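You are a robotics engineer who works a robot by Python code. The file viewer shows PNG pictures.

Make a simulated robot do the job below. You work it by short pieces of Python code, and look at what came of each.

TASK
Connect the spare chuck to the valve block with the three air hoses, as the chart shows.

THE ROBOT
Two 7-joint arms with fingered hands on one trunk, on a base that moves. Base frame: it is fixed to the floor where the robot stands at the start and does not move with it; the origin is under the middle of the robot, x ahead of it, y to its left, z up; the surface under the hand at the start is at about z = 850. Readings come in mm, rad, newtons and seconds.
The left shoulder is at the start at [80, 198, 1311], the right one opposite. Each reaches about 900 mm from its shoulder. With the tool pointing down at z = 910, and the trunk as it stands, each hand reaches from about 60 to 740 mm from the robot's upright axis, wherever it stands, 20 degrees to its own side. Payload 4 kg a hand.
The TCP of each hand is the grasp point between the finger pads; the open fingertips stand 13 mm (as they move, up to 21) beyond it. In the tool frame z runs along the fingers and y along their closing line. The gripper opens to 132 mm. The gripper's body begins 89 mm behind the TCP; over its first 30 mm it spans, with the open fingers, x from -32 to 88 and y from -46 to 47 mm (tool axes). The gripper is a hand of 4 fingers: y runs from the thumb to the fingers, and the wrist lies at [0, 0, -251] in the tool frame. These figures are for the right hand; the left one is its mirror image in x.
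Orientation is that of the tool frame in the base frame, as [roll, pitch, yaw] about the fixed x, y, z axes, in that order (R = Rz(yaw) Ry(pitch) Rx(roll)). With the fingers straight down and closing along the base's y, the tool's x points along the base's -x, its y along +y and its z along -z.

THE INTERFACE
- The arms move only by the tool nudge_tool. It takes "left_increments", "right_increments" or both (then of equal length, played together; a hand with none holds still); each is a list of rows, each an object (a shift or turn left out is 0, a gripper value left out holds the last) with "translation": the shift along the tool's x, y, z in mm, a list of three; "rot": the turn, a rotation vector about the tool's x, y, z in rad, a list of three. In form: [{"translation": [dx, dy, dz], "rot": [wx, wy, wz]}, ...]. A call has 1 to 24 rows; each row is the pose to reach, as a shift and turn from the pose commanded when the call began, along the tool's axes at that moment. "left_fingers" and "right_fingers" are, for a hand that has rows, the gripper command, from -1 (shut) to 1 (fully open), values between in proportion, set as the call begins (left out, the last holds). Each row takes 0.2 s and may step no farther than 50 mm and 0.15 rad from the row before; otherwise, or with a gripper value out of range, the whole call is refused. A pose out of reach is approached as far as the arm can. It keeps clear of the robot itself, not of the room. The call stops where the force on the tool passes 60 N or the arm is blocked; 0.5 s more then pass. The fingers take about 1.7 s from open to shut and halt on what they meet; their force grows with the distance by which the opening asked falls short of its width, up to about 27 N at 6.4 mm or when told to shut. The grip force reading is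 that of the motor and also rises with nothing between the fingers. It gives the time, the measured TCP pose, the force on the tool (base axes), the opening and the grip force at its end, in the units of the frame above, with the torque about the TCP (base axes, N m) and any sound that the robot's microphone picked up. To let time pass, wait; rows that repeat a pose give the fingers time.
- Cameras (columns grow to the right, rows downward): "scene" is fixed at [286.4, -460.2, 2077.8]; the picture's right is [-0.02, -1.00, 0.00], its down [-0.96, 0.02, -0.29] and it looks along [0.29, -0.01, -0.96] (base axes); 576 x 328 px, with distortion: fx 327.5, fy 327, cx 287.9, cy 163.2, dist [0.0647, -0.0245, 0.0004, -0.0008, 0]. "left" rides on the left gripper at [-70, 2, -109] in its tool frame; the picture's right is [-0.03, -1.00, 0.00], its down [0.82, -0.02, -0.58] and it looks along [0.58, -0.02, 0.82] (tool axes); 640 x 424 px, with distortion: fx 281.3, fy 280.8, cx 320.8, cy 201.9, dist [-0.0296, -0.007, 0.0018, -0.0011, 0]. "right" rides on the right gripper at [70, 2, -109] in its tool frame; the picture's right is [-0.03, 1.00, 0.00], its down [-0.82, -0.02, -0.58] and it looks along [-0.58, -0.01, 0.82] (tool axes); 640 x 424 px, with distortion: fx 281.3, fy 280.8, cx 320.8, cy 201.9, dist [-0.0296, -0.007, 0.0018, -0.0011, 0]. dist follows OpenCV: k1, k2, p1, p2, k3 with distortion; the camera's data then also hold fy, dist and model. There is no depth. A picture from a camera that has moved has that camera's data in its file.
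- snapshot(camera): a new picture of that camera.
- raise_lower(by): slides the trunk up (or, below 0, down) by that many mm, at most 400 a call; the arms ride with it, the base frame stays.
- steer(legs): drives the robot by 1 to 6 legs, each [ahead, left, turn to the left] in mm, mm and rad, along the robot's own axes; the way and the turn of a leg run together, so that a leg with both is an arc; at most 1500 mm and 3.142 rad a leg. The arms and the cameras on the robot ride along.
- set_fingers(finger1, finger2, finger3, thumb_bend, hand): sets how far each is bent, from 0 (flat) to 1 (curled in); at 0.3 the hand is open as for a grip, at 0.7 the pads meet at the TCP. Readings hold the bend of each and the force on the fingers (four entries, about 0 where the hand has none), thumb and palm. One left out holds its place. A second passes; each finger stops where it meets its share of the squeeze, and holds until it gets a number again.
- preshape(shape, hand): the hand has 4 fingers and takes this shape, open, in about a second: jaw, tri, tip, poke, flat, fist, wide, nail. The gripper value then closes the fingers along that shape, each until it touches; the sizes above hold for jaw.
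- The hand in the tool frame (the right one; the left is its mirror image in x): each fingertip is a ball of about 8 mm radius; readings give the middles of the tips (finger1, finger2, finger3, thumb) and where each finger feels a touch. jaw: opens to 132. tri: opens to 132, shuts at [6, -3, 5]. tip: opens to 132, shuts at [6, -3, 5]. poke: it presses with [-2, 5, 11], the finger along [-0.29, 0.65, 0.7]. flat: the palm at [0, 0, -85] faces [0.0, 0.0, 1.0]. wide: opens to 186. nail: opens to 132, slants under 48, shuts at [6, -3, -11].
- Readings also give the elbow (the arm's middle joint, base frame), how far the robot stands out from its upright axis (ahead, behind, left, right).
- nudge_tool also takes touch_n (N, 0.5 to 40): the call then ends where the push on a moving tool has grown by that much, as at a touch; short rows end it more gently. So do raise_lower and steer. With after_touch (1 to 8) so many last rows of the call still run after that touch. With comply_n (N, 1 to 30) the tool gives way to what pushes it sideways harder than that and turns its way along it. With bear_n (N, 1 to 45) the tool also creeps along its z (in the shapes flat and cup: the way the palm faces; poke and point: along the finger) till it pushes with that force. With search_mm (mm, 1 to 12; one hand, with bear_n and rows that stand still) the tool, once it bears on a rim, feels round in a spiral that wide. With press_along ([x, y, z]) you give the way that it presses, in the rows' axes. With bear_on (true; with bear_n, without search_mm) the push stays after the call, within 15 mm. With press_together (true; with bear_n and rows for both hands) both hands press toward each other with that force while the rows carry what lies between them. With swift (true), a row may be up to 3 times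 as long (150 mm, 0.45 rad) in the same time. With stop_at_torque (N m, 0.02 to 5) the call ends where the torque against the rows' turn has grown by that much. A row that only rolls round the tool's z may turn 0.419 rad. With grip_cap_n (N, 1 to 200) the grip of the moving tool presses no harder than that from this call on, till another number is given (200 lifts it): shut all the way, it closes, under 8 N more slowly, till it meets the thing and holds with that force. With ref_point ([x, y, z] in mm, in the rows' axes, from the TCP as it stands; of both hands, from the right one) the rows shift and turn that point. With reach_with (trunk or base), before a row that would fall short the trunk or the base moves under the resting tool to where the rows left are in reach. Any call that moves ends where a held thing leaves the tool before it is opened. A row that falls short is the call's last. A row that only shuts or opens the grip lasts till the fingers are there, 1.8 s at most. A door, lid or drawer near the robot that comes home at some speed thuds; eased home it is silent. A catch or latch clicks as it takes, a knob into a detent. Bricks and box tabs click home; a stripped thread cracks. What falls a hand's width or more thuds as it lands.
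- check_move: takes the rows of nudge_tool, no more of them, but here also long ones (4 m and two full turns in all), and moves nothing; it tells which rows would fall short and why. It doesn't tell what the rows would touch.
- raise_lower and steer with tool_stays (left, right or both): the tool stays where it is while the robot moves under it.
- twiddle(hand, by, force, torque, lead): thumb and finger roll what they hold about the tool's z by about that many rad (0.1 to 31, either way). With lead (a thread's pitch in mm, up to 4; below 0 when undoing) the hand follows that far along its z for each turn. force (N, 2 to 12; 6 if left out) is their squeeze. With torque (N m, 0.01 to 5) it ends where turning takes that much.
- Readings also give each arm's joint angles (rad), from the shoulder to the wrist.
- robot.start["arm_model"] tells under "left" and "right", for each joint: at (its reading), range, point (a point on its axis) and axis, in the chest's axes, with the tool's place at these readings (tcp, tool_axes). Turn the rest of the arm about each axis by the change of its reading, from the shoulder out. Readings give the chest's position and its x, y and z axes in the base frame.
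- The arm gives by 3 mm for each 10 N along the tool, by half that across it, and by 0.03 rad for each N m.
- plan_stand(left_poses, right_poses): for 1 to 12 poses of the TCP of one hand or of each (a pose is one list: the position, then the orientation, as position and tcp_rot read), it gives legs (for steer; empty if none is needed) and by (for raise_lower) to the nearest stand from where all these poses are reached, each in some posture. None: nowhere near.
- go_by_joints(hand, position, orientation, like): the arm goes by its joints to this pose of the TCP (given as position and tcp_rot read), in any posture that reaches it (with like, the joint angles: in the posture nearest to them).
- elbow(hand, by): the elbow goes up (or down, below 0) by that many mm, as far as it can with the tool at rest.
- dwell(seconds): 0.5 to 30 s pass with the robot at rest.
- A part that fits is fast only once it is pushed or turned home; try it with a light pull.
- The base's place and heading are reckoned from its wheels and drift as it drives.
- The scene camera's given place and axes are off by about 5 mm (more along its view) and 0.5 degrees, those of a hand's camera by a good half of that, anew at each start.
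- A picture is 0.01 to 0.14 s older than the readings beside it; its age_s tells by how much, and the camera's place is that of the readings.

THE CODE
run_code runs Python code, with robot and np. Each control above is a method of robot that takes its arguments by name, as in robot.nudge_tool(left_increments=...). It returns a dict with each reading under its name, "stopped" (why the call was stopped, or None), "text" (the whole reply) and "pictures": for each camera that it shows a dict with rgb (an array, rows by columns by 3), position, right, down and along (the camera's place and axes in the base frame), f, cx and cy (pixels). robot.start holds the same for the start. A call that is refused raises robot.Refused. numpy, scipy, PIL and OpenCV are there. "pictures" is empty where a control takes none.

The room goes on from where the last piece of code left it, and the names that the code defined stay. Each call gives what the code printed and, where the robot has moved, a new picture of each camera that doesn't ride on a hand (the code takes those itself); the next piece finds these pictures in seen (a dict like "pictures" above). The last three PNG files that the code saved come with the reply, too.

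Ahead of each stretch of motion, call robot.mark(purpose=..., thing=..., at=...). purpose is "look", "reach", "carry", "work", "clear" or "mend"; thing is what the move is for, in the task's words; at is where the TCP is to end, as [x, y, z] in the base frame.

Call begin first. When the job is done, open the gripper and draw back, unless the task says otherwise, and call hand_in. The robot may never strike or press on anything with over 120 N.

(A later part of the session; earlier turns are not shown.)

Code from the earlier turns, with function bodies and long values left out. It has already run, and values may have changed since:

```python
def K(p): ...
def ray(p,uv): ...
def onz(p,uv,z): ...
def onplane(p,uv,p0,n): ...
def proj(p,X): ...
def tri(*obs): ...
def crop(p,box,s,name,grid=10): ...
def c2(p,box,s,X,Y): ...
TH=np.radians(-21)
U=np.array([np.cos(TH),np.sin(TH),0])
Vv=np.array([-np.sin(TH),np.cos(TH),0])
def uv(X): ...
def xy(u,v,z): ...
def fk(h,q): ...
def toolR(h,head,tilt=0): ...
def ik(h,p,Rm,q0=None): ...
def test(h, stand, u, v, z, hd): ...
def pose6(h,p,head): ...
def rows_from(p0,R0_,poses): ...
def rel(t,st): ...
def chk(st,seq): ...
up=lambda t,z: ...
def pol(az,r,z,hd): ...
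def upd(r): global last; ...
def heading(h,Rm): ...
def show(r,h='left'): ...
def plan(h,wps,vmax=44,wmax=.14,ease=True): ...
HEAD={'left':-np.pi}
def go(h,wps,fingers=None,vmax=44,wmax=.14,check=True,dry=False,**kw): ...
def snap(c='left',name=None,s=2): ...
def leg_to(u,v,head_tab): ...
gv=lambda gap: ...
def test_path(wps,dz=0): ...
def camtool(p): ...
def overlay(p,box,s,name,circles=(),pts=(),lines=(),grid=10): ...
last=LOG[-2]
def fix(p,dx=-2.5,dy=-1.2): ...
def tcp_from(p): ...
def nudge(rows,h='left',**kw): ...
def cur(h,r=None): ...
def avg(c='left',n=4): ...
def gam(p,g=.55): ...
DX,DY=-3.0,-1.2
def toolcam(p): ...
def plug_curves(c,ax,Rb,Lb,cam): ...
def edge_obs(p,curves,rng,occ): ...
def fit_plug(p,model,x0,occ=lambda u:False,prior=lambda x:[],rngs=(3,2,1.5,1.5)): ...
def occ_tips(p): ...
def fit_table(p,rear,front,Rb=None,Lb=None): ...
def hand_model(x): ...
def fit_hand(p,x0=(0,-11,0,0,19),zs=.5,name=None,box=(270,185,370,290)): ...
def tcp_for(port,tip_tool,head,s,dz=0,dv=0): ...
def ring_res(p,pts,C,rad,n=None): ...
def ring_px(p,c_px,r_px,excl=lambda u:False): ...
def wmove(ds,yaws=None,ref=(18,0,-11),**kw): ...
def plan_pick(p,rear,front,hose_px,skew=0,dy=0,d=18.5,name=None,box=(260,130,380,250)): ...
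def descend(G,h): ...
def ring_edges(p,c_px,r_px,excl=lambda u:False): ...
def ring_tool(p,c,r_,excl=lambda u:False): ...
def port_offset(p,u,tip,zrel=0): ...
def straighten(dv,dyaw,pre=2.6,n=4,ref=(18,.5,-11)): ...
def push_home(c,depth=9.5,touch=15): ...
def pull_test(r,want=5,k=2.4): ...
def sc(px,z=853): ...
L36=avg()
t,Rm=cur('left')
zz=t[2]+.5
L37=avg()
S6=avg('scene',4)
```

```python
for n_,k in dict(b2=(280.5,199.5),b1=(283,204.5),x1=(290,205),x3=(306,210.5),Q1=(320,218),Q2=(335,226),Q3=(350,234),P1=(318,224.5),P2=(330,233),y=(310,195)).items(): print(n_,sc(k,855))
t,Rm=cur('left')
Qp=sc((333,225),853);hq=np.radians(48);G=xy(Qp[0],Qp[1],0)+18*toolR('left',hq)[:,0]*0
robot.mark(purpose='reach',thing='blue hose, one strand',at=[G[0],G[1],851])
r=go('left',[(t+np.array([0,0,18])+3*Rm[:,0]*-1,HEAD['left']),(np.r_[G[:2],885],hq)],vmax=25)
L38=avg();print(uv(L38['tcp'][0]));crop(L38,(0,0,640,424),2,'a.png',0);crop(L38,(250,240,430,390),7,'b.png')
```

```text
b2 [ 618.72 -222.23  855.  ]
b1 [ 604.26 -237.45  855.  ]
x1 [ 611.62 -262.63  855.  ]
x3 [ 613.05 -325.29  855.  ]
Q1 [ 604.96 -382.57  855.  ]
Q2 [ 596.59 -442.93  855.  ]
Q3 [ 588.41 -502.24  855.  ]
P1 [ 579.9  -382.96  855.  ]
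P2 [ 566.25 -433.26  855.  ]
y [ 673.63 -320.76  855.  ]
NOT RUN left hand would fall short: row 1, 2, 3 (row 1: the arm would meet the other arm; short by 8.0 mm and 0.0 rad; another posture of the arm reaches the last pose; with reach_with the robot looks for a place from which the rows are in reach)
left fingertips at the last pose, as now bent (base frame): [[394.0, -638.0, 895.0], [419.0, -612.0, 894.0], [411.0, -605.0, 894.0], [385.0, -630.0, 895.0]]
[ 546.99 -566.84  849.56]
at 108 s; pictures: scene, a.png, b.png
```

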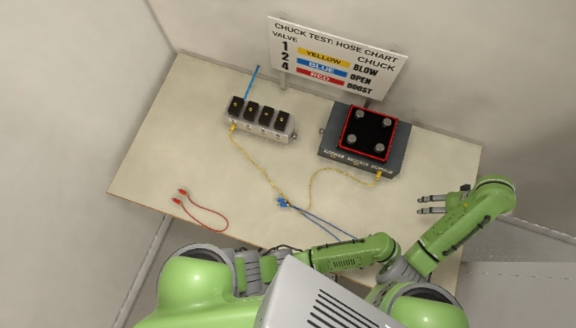

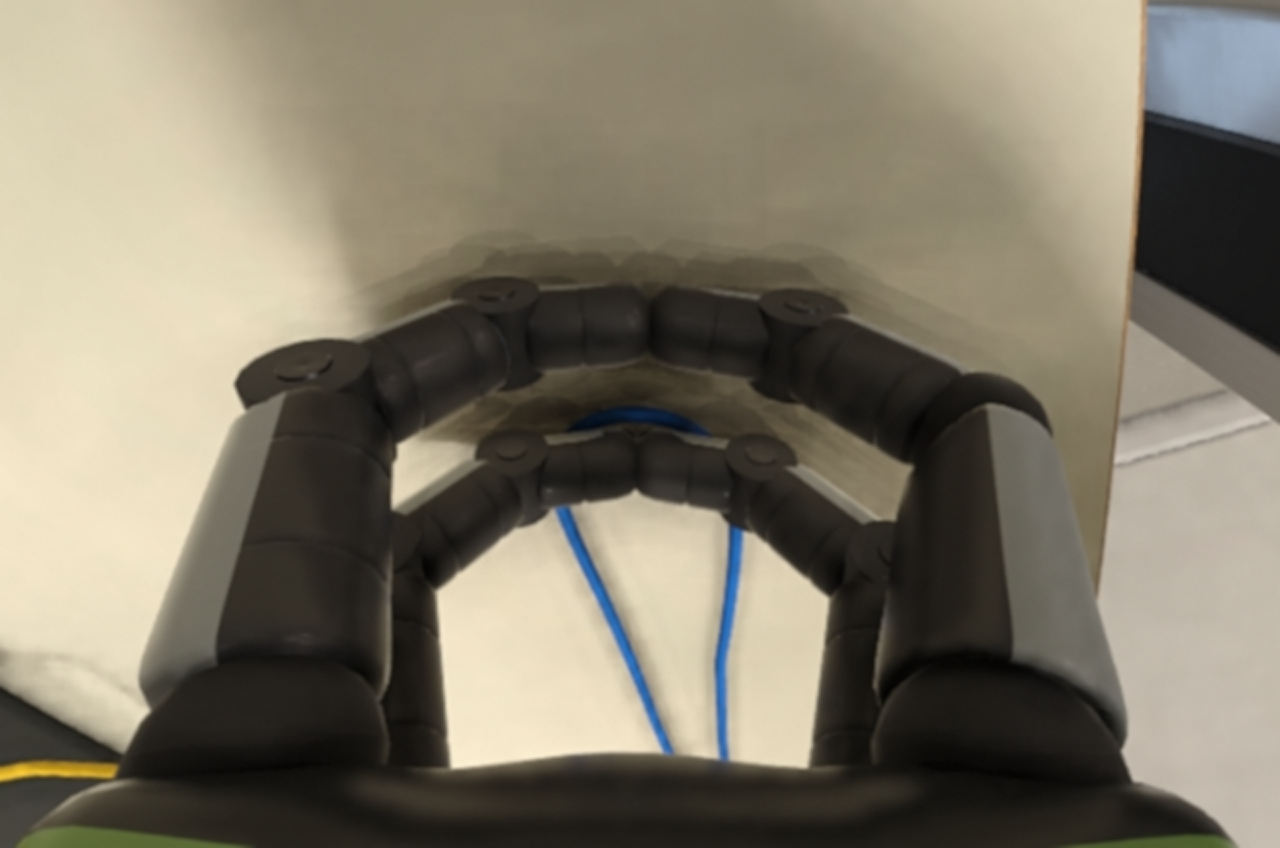

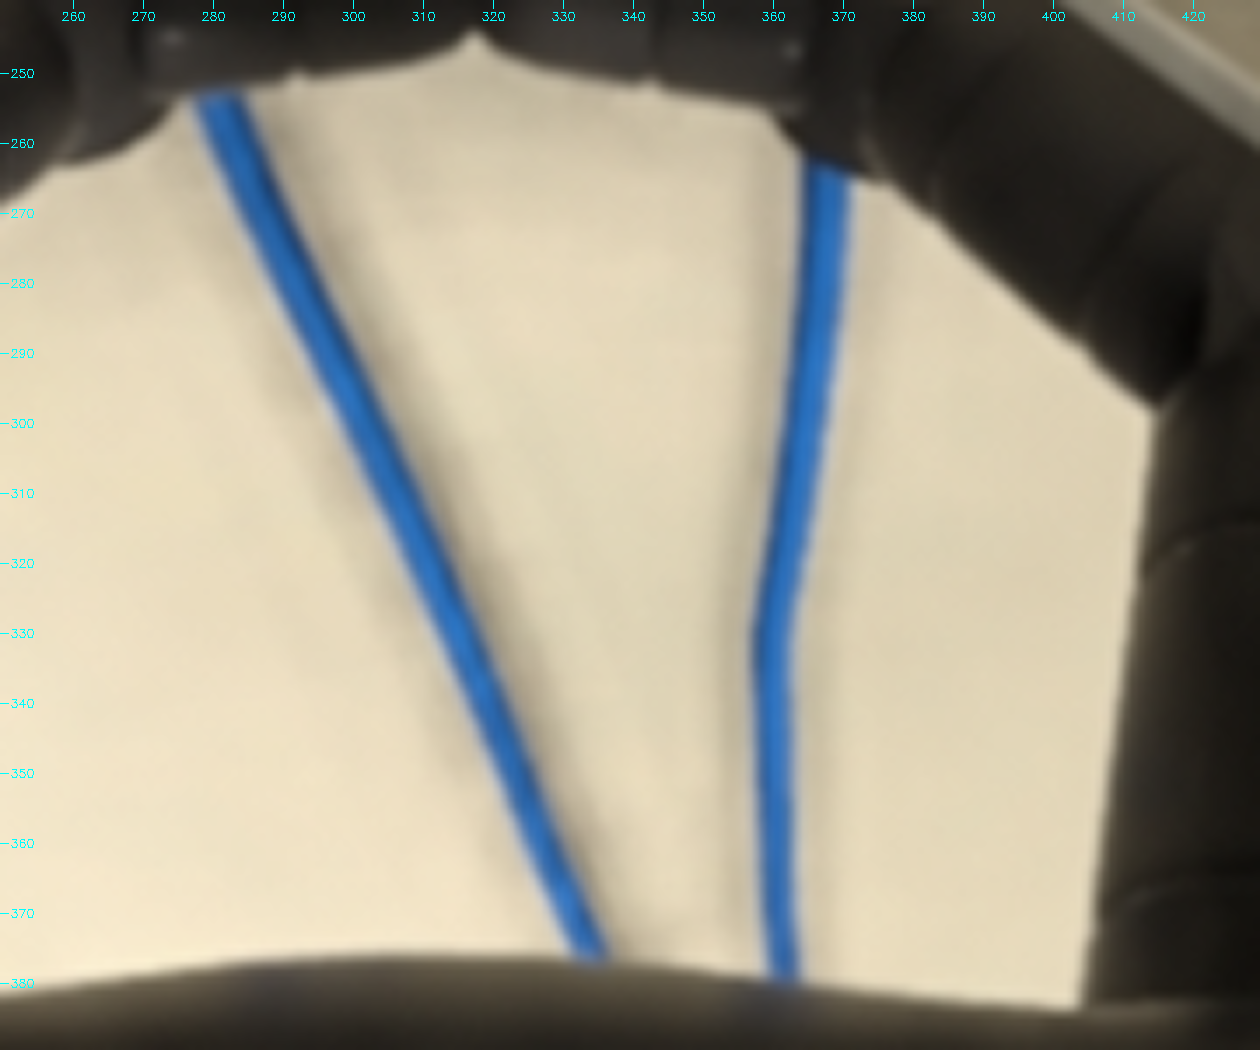

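```python
t,Rm=cur('left');q=fix(L38,DX,DY)
print([uv(onz(q,k,852)).round(1).tolist() for k in [(300,297),(318,338),(333,374),(363,300),(361,375)]])
G=xy(592,-440,0)
r=go('left',[(t+np.array([0,0,9])+12*Rm[:,0],HEAD['left']),(xy(575,-505,872),np.radians(47)),(np.r_[G[:2],880],hq)],vmax=25)
L38=avg();print(uv(L38['tcp'][0]));crop(L38,(0,0,640,424),2,'a.png',0);crop(L38,(250,240,430,390),7,'b.png')
```

```text
[[585.9, -499.7, 852.0], [592.9, -452.0, 852.0], [602.0, -395.1, 852.0], [551.1, -482.4, 852.0], [581.1, -384.4, 852.0]]
t 110.2 stopped None pos [ 396.4 -626.   880.3] uvz [ 594.41 -442.36  880.3 ] head 47.84 z-axis [-0.004, -0.002, -1.0]
   F [-0.2, -0.4, 0.3] T [-0.02, 0.0, 0.02] gap 0.2 grip 5.1 ff [0.0, 0.0, 0.1, 0.1, 0.0, 0.0]
   tips [[-17.7, 4.6, -11.9], [18.2, 4.4, -10.5], [18.2, -6.0, -9.7], [-17.9, -8.2, -11.3]] q [-0.965, -0.035, 0.283, 1.733, 2.072, 2.613, 2.482]
    ["left joints allow a turn about the tool's z of: [5.76, -0.524]", 'trunk travel left (down, up): [-774.0, 66.0]', 'robot x, y, heading: [134.2, -470.1, -0.184]', 'chest position: [134.2, -472.8, 1365.0]']
[ 592.68 -440.6   878.85]
at 110 s; pictures: scene, a.png, b.png
```

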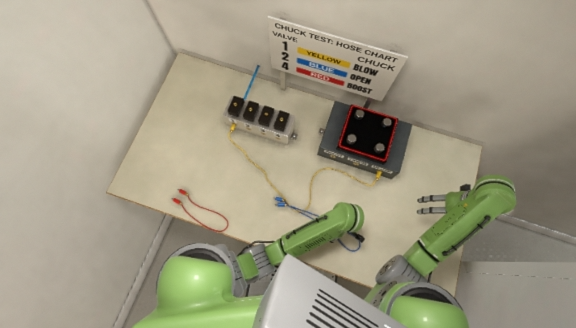

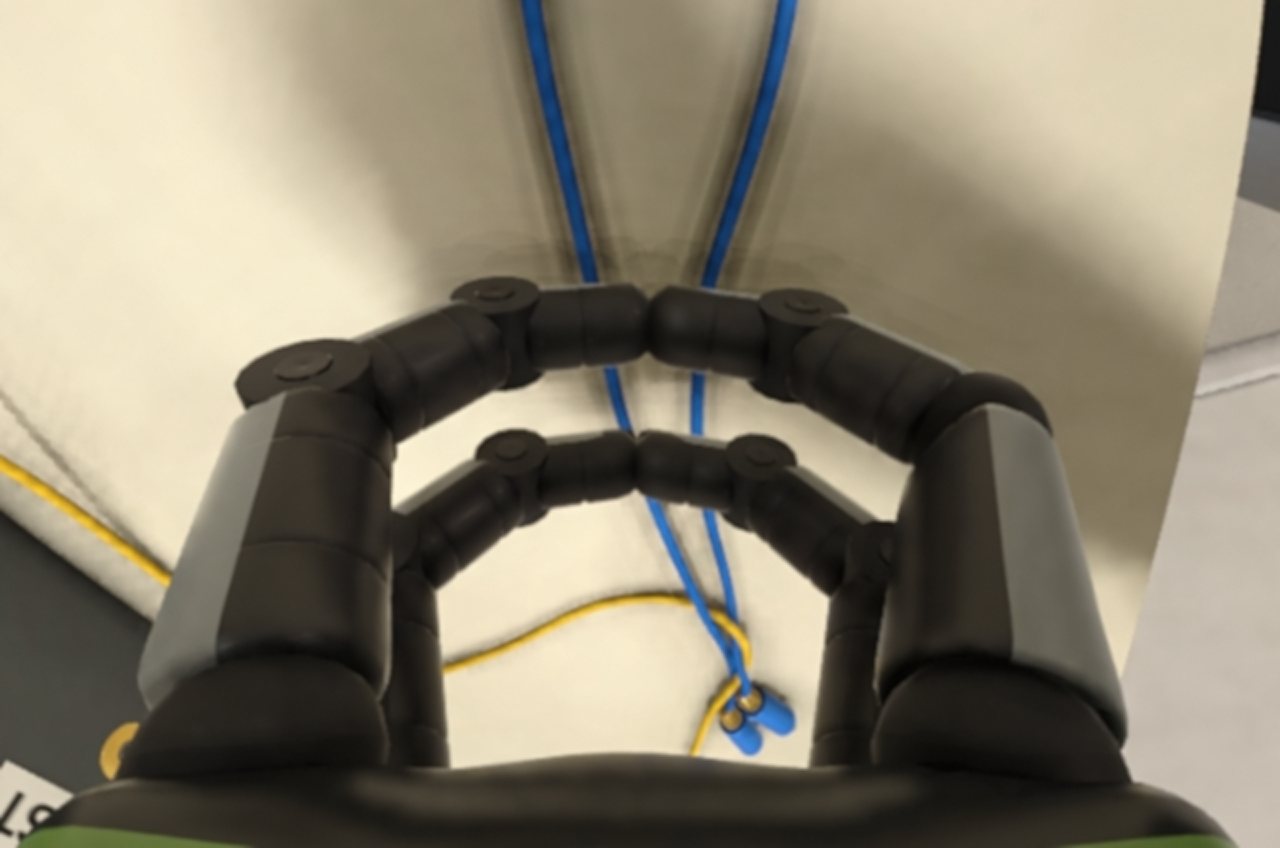

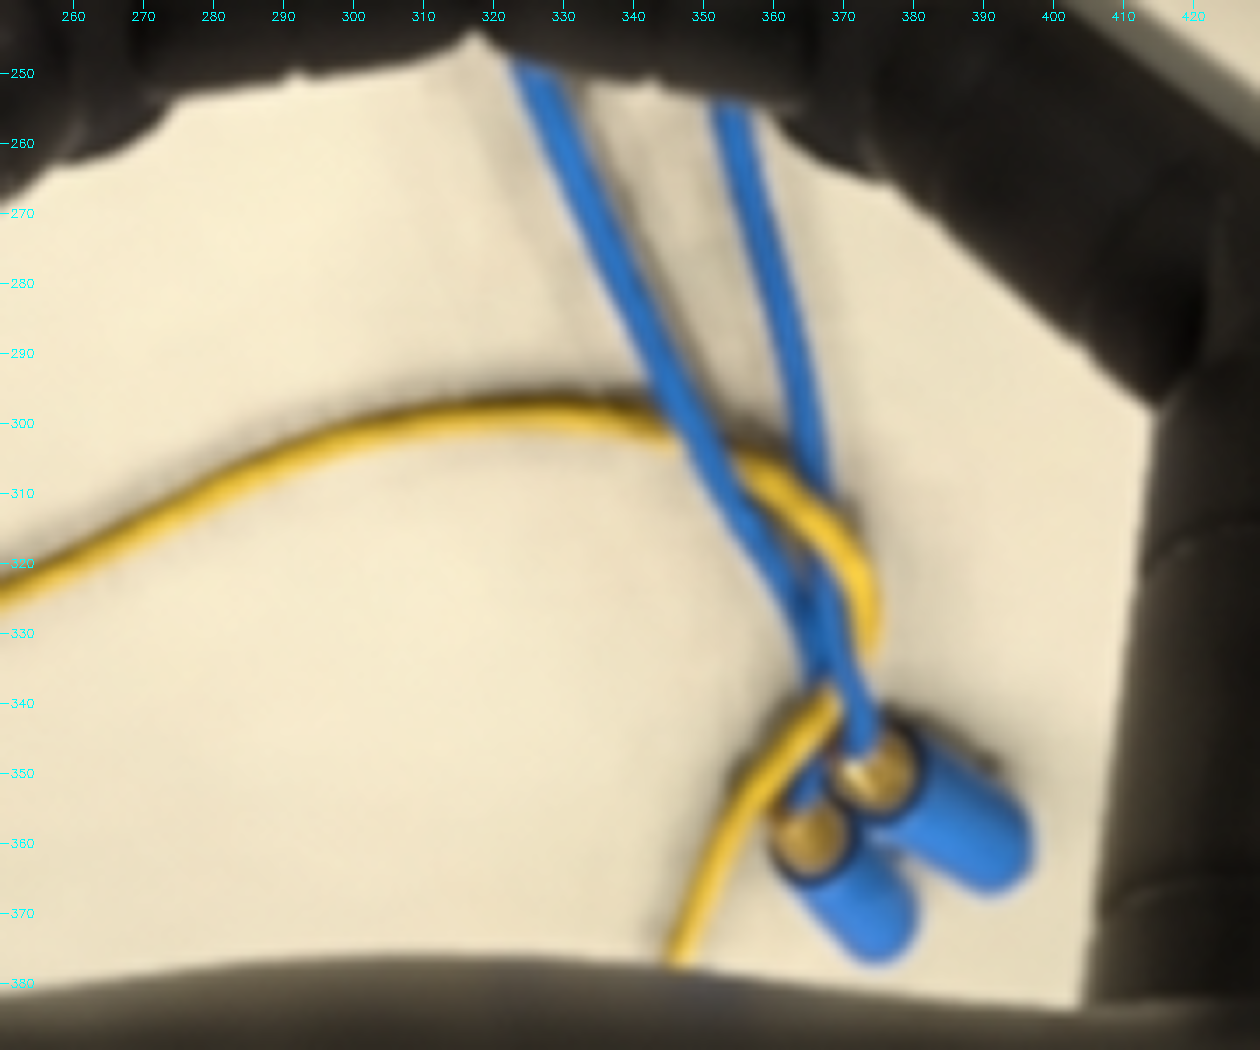

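```python
t,Rm=L38['tcp'];q=fix(L38,DX,DY)
pts=np.array([(Rm.T@(onz(q,k,852.5)-t))[:2] for k in [(280,75),(288,112),(294,138),(305.5,186),(312,212)]]);print(pts)
yq=np.interp(-18,pts[:,0],pts[:,1]);print(yq,np.interp(18,pts[:,0],pts[:,1]))
G=t+Rm@np.array([0,yq-4.8,0]);h=HEAD['left']
r=go('left',[(np.r_[G[:2],866],h),(np.r_[G[:2],845],h)],vmax=5,touch_n=2.5)
L39=avg();print(uv(L39['tcp'][0]));crop(L39,(220,100,440,330),5,'b.png',20)
```

```text
[[-43.12  18.69]
 [-26.38  15.66]
 [-13.11  13.07]
 [ 15.59   7.22]
 [ 34.03   3.29]]
14.025225203703094 6.703029842369379
t 112.5 stopped stopped in row 9 (left hand): the force on the tool changed by as much as was asked; the commanded pose now lies on the row's line, as far along as the tool got pos [ 402.6 -630.9  850.8] uvz [ 601.95 -444.72  850.8 ] head 47.96 z-axis [0.005, -0.0, -1.0]
   F [0.4, -0.2, 1.1] T [-0.04, -0.03, 0.03] gap 0.2 grip 5.5 ff [0.0, 0.0, 0.0, 0.1, 0.1, 0.0]
   tips [[-17.7, 4.6, -11.9], [18.2, 4.4, -10.5], [17.9, -6.2, -10.7], [-17.9, -8.2, -11.3]] q [-0.962, 0.016, 0.182, 1.698, 2.206, 2.428, 2.62]
    ["left joints allow a turn about the tool's z of: [5.76, -0.349]", 'trunk travel left (down, up): [-774.0, 66.0]', 'robot x, y, heading: [134.2, -470.1, -0.184]', 'chest position: [134.4, -473.2, 1365.0]', "stopped in row 9 (left hand): the force on the tool changed by as much as was asked; the commanded pose now lies on the row's line, as far along as the tool got"]
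[ 601.3  -443.38  850.58]
at 113 s; pictures: scene, b.png
```

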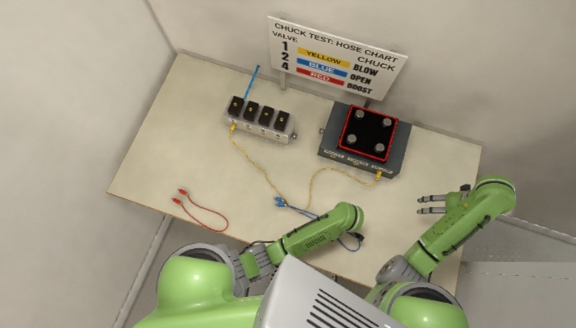

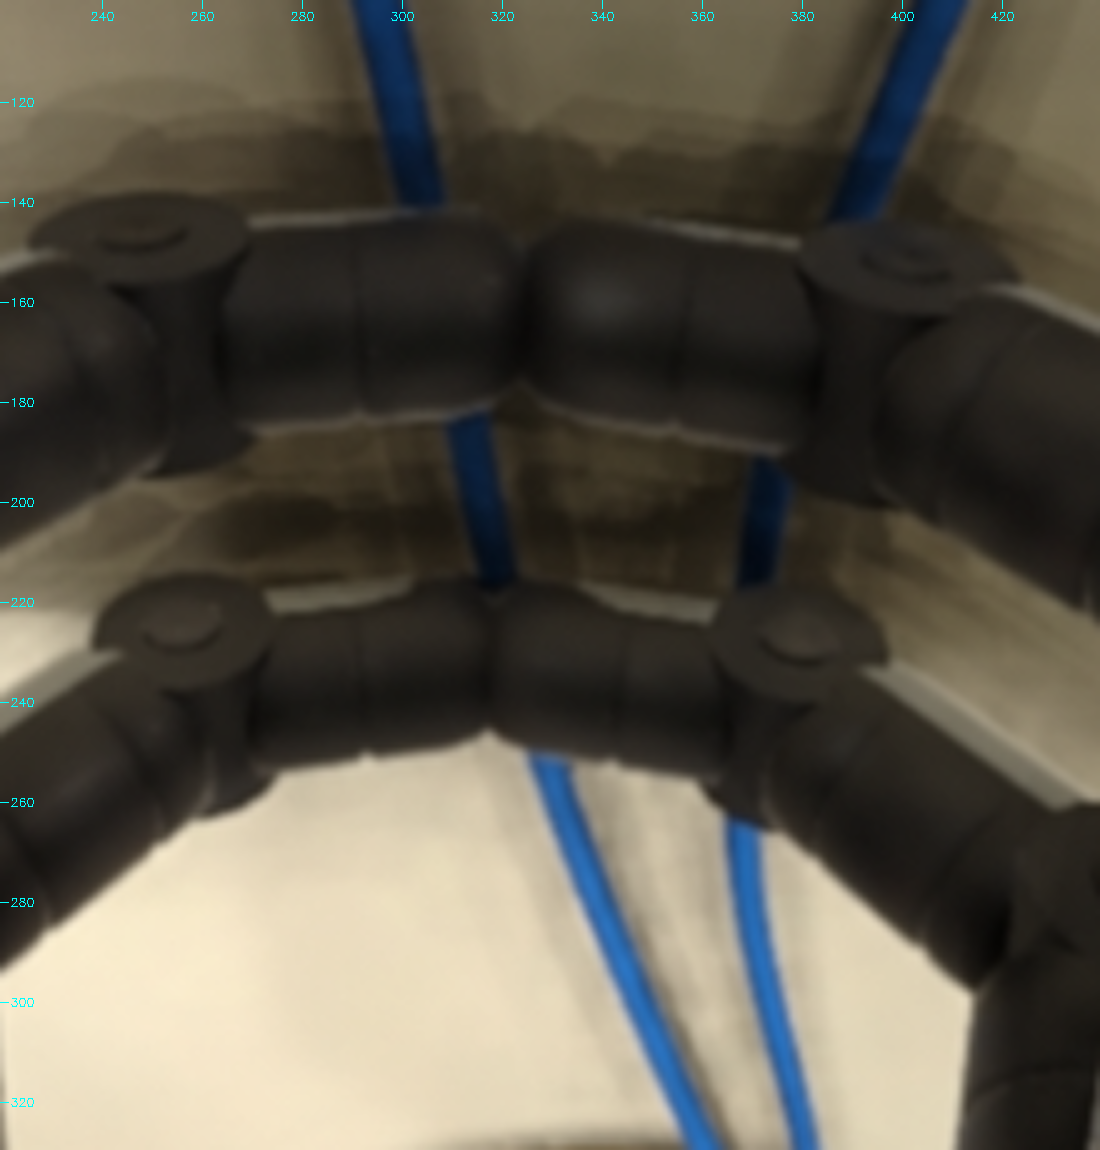

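```python
t,Rm=cur('left');dirv=-np.cos(np.radians(2))*Vv-np.sin(np.radians(2))*U
robot.mark(purpose='work',thing='blue hose, one strand drawn along',at=(t+105*dirv).tolist())
r=wmove([dirv*s for s in (0,4,12,24,36,48,60,72,84,95,102,105)],bear_n=3)
L40=avg();print(uv(L40['tcp'][0]));crop(L40,(0,0,640,424),2,'a.png',0)
S6=avg('scene',4);crop(S6,(255,160,375,260),9,'b.png')
```

```text
t 115.4 stopped None pos [ 362.6 -728.   850.1] uvz [ 599.41 -549.7   850.1 ] head 47.84 z-axis [0.006, 0.001, -1.0]
   F [0.5, 1.5, 2.3] T [0.01, -0.01, -0.02] gap 0.2 grip 4.5 ff [0.1, 0.0, 0.1, 0.0, 0.0, 0.0]
   tips [[-17.7, 4.6, -11.9], [18.5, 4.7, -11.4], [17.9, -6.2, -10.7], [-17.9, -8.2, -11.3]] q [-1.134, 0.293, 0.094, 1.433, 2.3, 2.292, 2.887]
    ["left joints allow a turn about the tool's z of: [5.934, 0.0]", 'trunk travel left (down, up): [-774.0, 66.0]', 'robot x, y, heading: [134.2, -470.1, -0.184]', 'chest position: [134.0, -473.1, 1365.0]']
   F uvz [-0.07  1.58  2.3 ]
[ 598.26 -546.94  849.79]
at 116 s; pictures: scene, a.png, b.png
```

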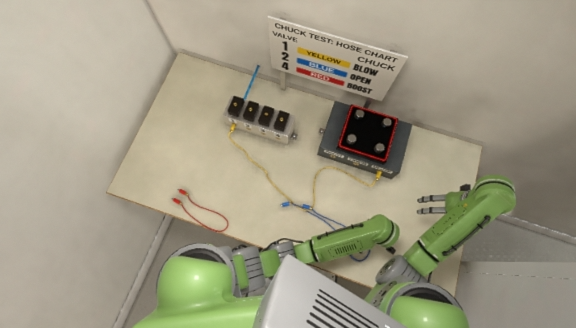

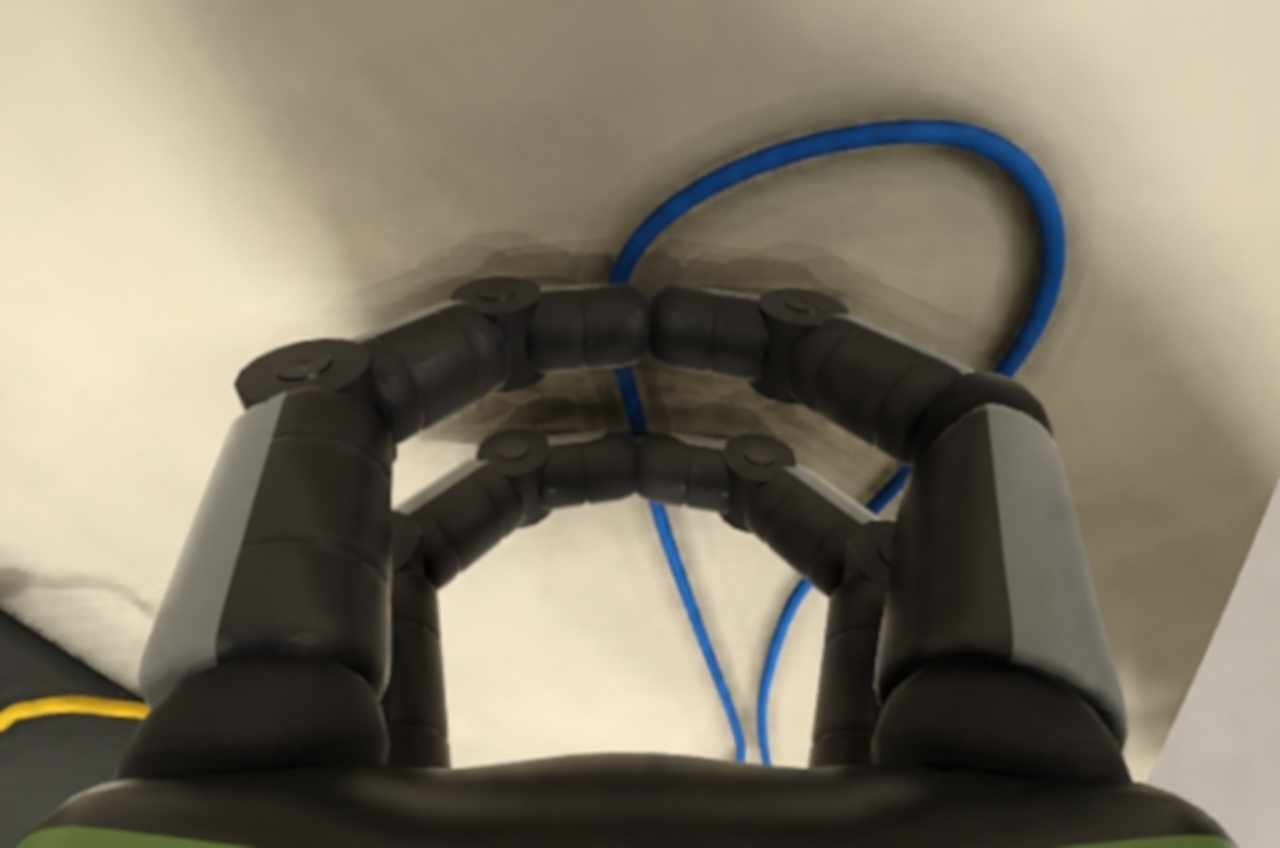

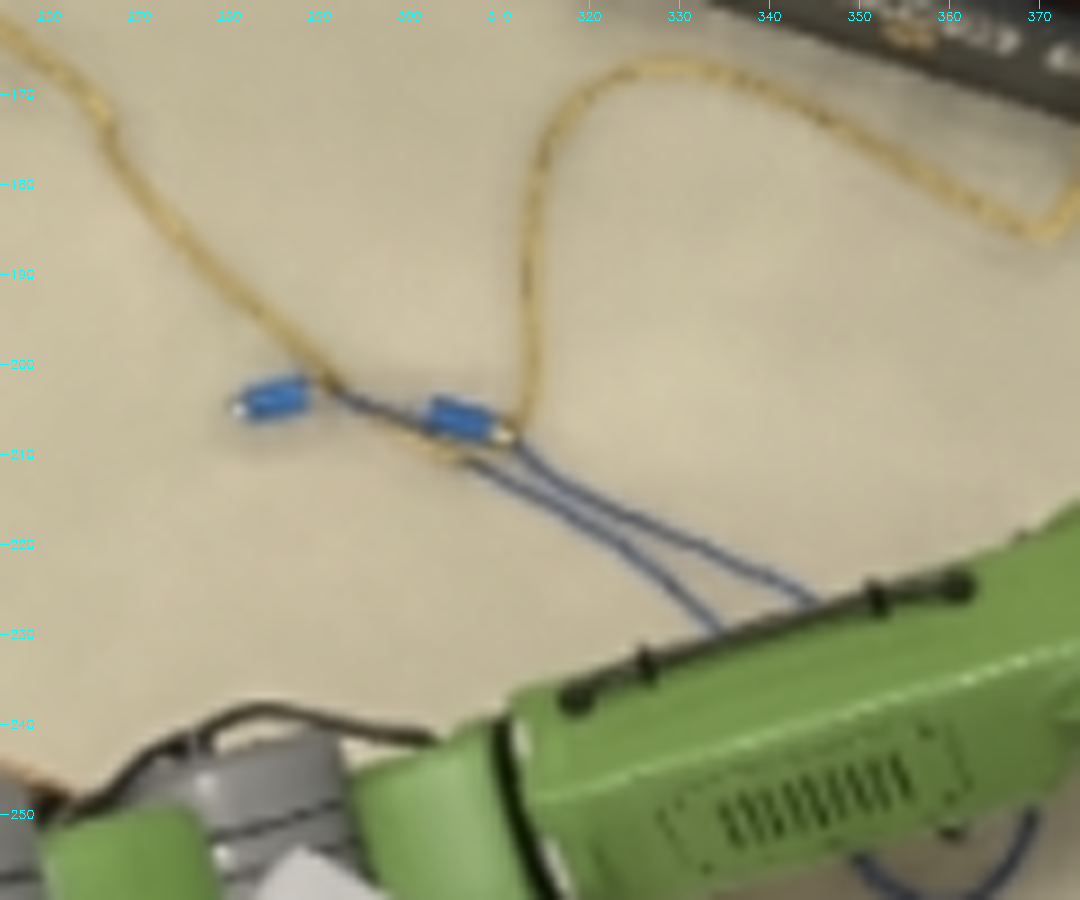

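```python
t,Rm=cur('left');dirv=-Vv
print(test_path([(t+66*dirv,42)]))
robot.mark(purpose='work',thing='blue hose, one strand drawn free',at=(t+66*dirv).tolist())
ss=np.array([4,12,24,36,48,58,64,66.])
r=wmove([dirv*s for s in ss],yaws=np.radians(-5)*ss/66,ref=(-18,5,0),bear_n=3)
L40=avg();print(uv(L40['tcp'][0]))
S6=avg('scene',4);crop(S6,(265,165,385,275),9,'b.png')
```

```text
every row is in reach
t 117.5 stopped None pos [ 339.8 -790.3  848. ] uvz [ 600.45 -616.04  848.  ] head 42.97 z-axis [0.007, 0.003, -1.0]
   F [0.0, 1.7, 3.1] T [0.05, -0.04, -0.01] gap 0.2 grip 4.9 ff [0.1, 0.0, 0.0, 0.0, 0.1, 0.0]
   tips [[-17.7, 4.6, -11.9], [18.5, 4.7, -11.4], [17.9, -6.2, -10.7], [-17.9, -8.2, -11.3]] q [-1.208, 0.513, 0.019, 1.189, 2.4, 2.135, 2.974]
    ["left joints allow a turn about the tool's z of: [6.109, 0.0]", 'trunk travel left (down, up): [-774.0, 66.0]', 'robot x, y, heading: [134.2, -470.1, -0.184]', 'chest position: [133.2, -474.1, 1364.5]']
   F uvz [-0.61  1.59  3.1 ]
[ 599.16 -614.43  848.78]
at 118 s; pictures: scene, b.png
```

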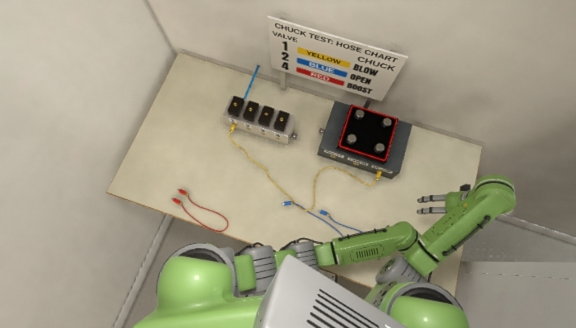

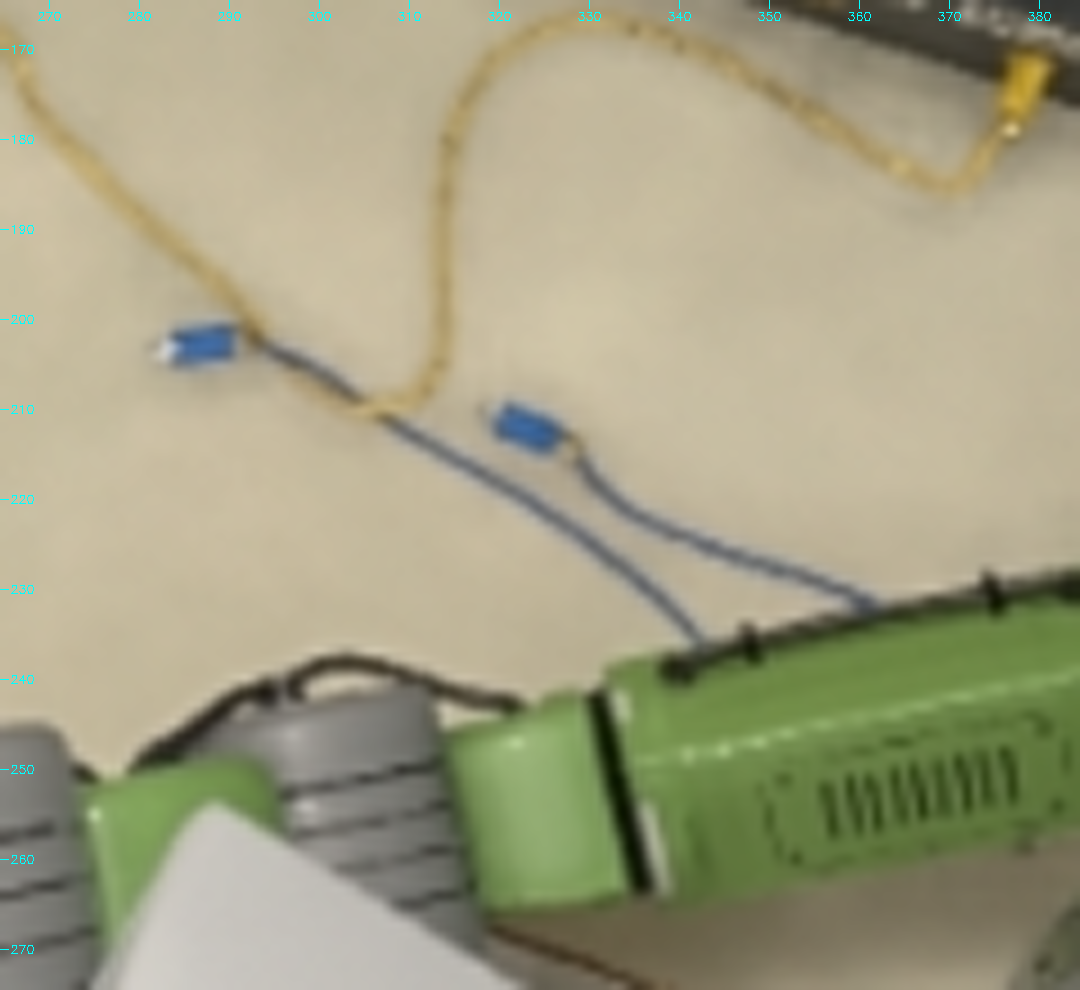

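```python
for n_,k in dict(b2=(323,212),b2t=(318.3,210),b2n=(328,214),b1=(287,202.7),x2=(306,210.5),P1=(320,218.5),P2=(332,226)).items(): print(n_,sc(k,855))
t,Rm=cur('left');hq=TH+np.radians(-10)
Pp=sc((320,218.5),853);G=xy(Pp[0],Pp[1],0)-18*toolR('left',hq)[:,0]
robot.mark(purpose='reach',thing='blue hose, other strand',at=[G[0],G[1],851])
r=go('left',[(t+np.array([0,0,10])+8*Vv+3*U,np.radians(40)),(xy(600,-520,878),np.radians(12)),(np.r_[G[:2],880],hq)],vmax=28)
L41=avg();print(uv(L41['tcp'][0]));crop(L41,(0,0,640,424),2,'a.png',0)
```

```text
b2 [ 629.87 -386.22  855.  ]
b2t [ 630.81 -367.58  855.  ]
b2n [ 629.32 -405.81  855.  ]
b1 [ 615.84 -249.21  855.  ]
x2 [ 613.05 -325.29  855.  ]
P1 [ 603.22 -383.14  855.  ]
P2 [ 592.74 -432.65  855.  ]
t 120.1 stopped None pos [ 412.4 -566.6  880.2] uvz [ 588.06 -381.18  880.2 ] head -30.94 z-axis [-0.002, -0.001, -1.0]
   F [-0.7, 0.2, -0.1] T [-0.04, -0.01, -0.01] gap 0.2 grip 4.7 ff [0.0, 0.0, 0.0, 0.1, 0.0, 0.0]
   tips [[-17.7, 4.6, -11.9], [18.1, 4.3, -10.3], [17.9, -6.2, -10.7], [-17.9, -8.2, -11.3]] q [-0.848, -0.293, 0.513, 1.744, 2.103, 2.571, 1.025]
    ["left joints allow a turn about the tool's z of: [4.363, -2.094]", 'trunk travel left (down, up): [-774.0, 66.0]', 'robot x, y, heading: [134.2, -470.1, -0.184]', 'chest position: [134.6, -472.9, 1364.7]']
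[ 586.08 -379.81  879.08]
at 120 s; pictures: scene, a.png
```

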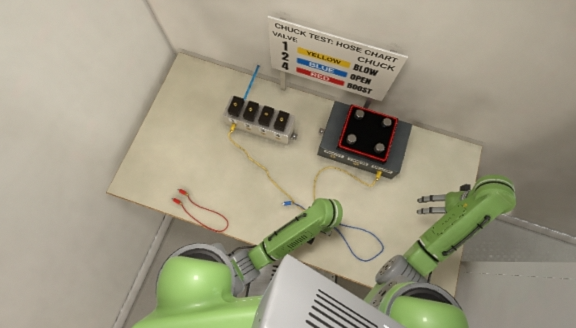

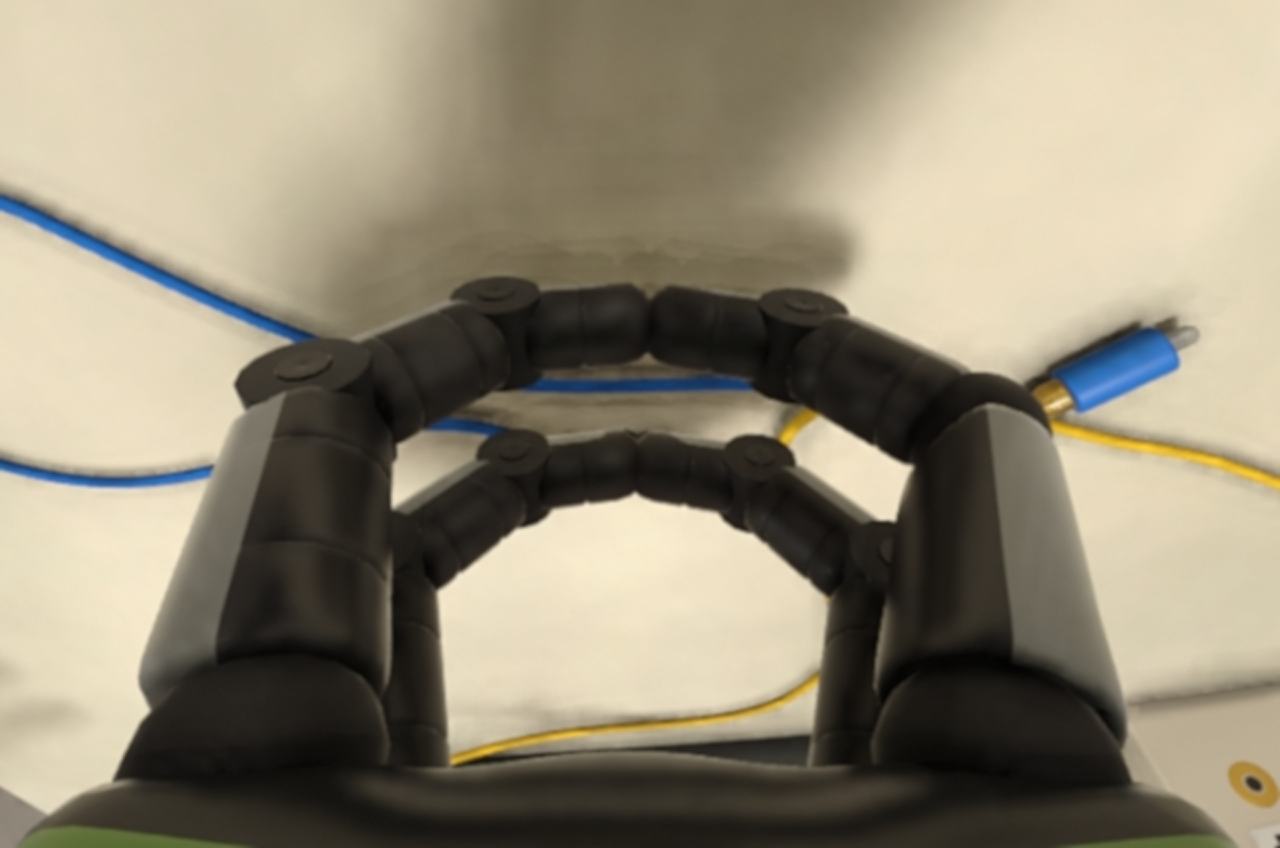

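```python
t,Rm=L41['tcp'];q=fix(L41,DX,DY)
pts=np.array([(Rm.T@(onz(q,k,852)-t))[:2] for k in [(275,192.7),(318,192.3),(365,191.5),(235,213)]]);print(pts)
G=t+Rm@np.array([pts[1,0]-18,0,0]);h=HEAD['left']
dirv=np.cos(np.radians(-120))*U+np.sin(np.radians(-120))*Vv
print(test_path([(np.r_[G[:2],851],-31),(np.r_[G[:2],851]+75*dirv,-36),(np.r_[G[:2],851]+150*dirv,-41)]))
r=go('left',[(np.r_[G[:2],866],h),(np.r_[G[:2],845],h)],vmax=5,touch_n=2.5)
L42=avg();print(uv(L42['tcp'][0]));crop(L42,(220,100,440,330),5,'b.png',20)
```

```text
[[ 21.2   24.92]
 [ 20.25   0.02]
 [ 18.93 -27.1 ]
 [ 36.82  50.34]]
every row is in reach
t 122.3 stopped stopped in row 9 (left hand): the force on the tool changed by as much as was asked; the commanded pose now lies on the row's line, as far along as the tool got pos [ 412.2 -568.5  850.7] uvz [ 588.55 -383.02  850.7 ] head -31.23 z-axis [0.0, 0.001, -1.0]
   F [-0.8, 0.4, 1.0] T [-0.06, -0.03, -0.01] gap 0.2 grip 5.0 ff [0.0, 0.0, 0.0, 0.1, 0.0, 0.0]
   tips [[-17.7, 4.6, -11.9], [18.2, 5.7, -11.4], [17.9, -6.2, -10.7], [-17.9, -8.2, -11.3]] q [-0.848, -0.244, 0.403, 1.73, 2.218, 2.419, 1.133]
    ["left joints allow a turn about the tool's z of: [4.363, -1.92]", 'trunk travel left (down, up): [-774.0, 66.0]', 'robot x, y, heading: [134.2, -470.1, -0.184]', 'chest position: [134.9, -473.2, 1364.7]', "stopped in row 9 (left hand): the force on the tool changed by as much as was asked; the commanded pose now lies on the row's line, as far along as the tool got"]
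[ 590.3  -381.85  850.78]
at 122 s; pictures: scene, b.png
```

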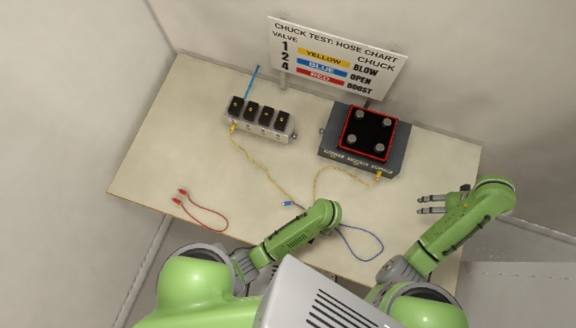

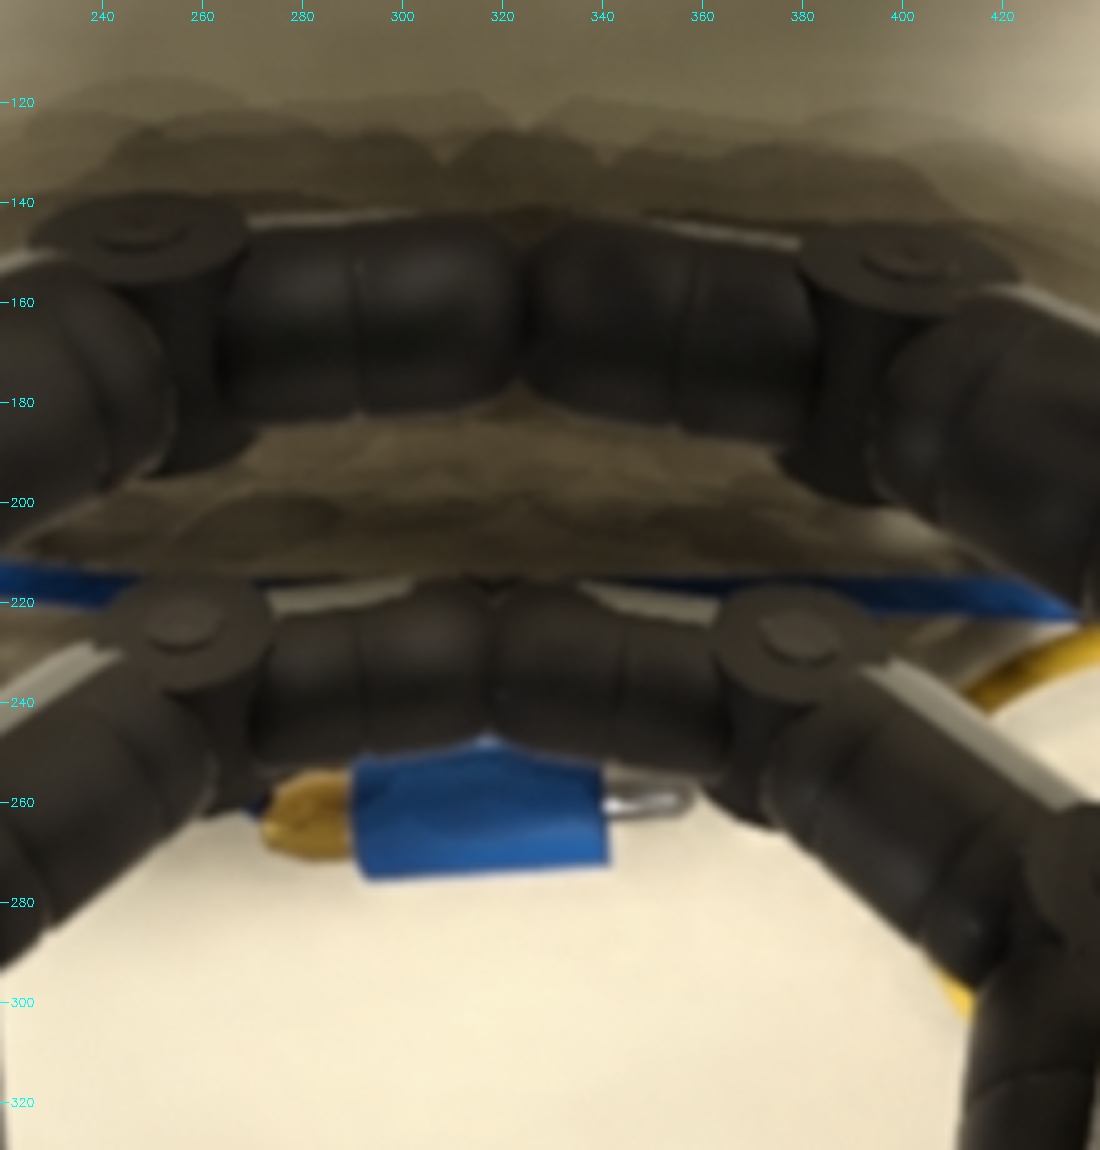

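```python
t,Rm=cur('left');h0=HEAD['left']
S_=np.arange(0,156.);yw=np.radians(-22)*np.clip(S_/60,0,1)
Pth=np.cumsum([[np.sin(h0+a),-np.cos(h0+a),0] for a in yw],0)
idx=[0,4,12,23,35,47,59,71,83,95,107,119,131,142,151,155]
print(uv(t+18*Rm[:,0]+Pth[-1]),test_path([(t+Pth[60]+18*(Rm[:,0]-toolR('left',h0+yw[60])[:,0]),np.degrees(h0+yw[60])),(t+Pth[-1]+18*(Rm[:,0]-toolR('left',h0+yw[60])[:,0]),np.degrees(h0+yw[-1]))]))
robot.mark(purpose='work',thing='blue hose, other strand drawn free',at=(t+Pth[-1]).tolist())
r=wmove([Pth[i] for i in idx],yaws=[yw[i] for i in idx],ref=(18,0,0),bear_n=3)
L43=avg();print(uv(L43['tcp'][0]));crop(L43,(0,0,640,424),2,'a.png',0)
S6=avg('scene',4);crop(S6,(265,165,385,275),9,'b.png')
```

```text
[ 535.4  -521.92  850.78] every row is in reach
t 126.0 stopped None pos [ 302.8 -665.1  849.4] uvz [ 521.04 -512.41  849.4 ] head -53.17 z-axis [0.006, 0.003, -1.0]
   F [1.8, 0.7, 3.2] T [-0.06, -0.05, 0.02] gap 0.2 grip 5.4 ff [0.0, 0.0, 0.1, 0.0, 0.0, 0.1]
   tips [[-17.7, 4.6, -11.9], [17.3, 4.2, -11.4], [18.3, -5.8, -11.2], [-17.9, -8.2, -11.3]] q [-1.248, -0.058, 0.363, 1.56, 2.239, 2.381, 1.176]
    ["left joints allow a turn about the tool's z of: [4.363, -1.745]", 'trunk travel left (down, up): [-774.0, 66.0]', 'robot x, y, heading: [134.2, -470.1, -0.184]', 'chest position: [134.7, -473.1, 1364.8]']
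   F uvz [1.43 1.3  3.2 ]
[ 519.39 -511.48  849.63]
at 126 s; pictures: scene, a.png, b.png
```

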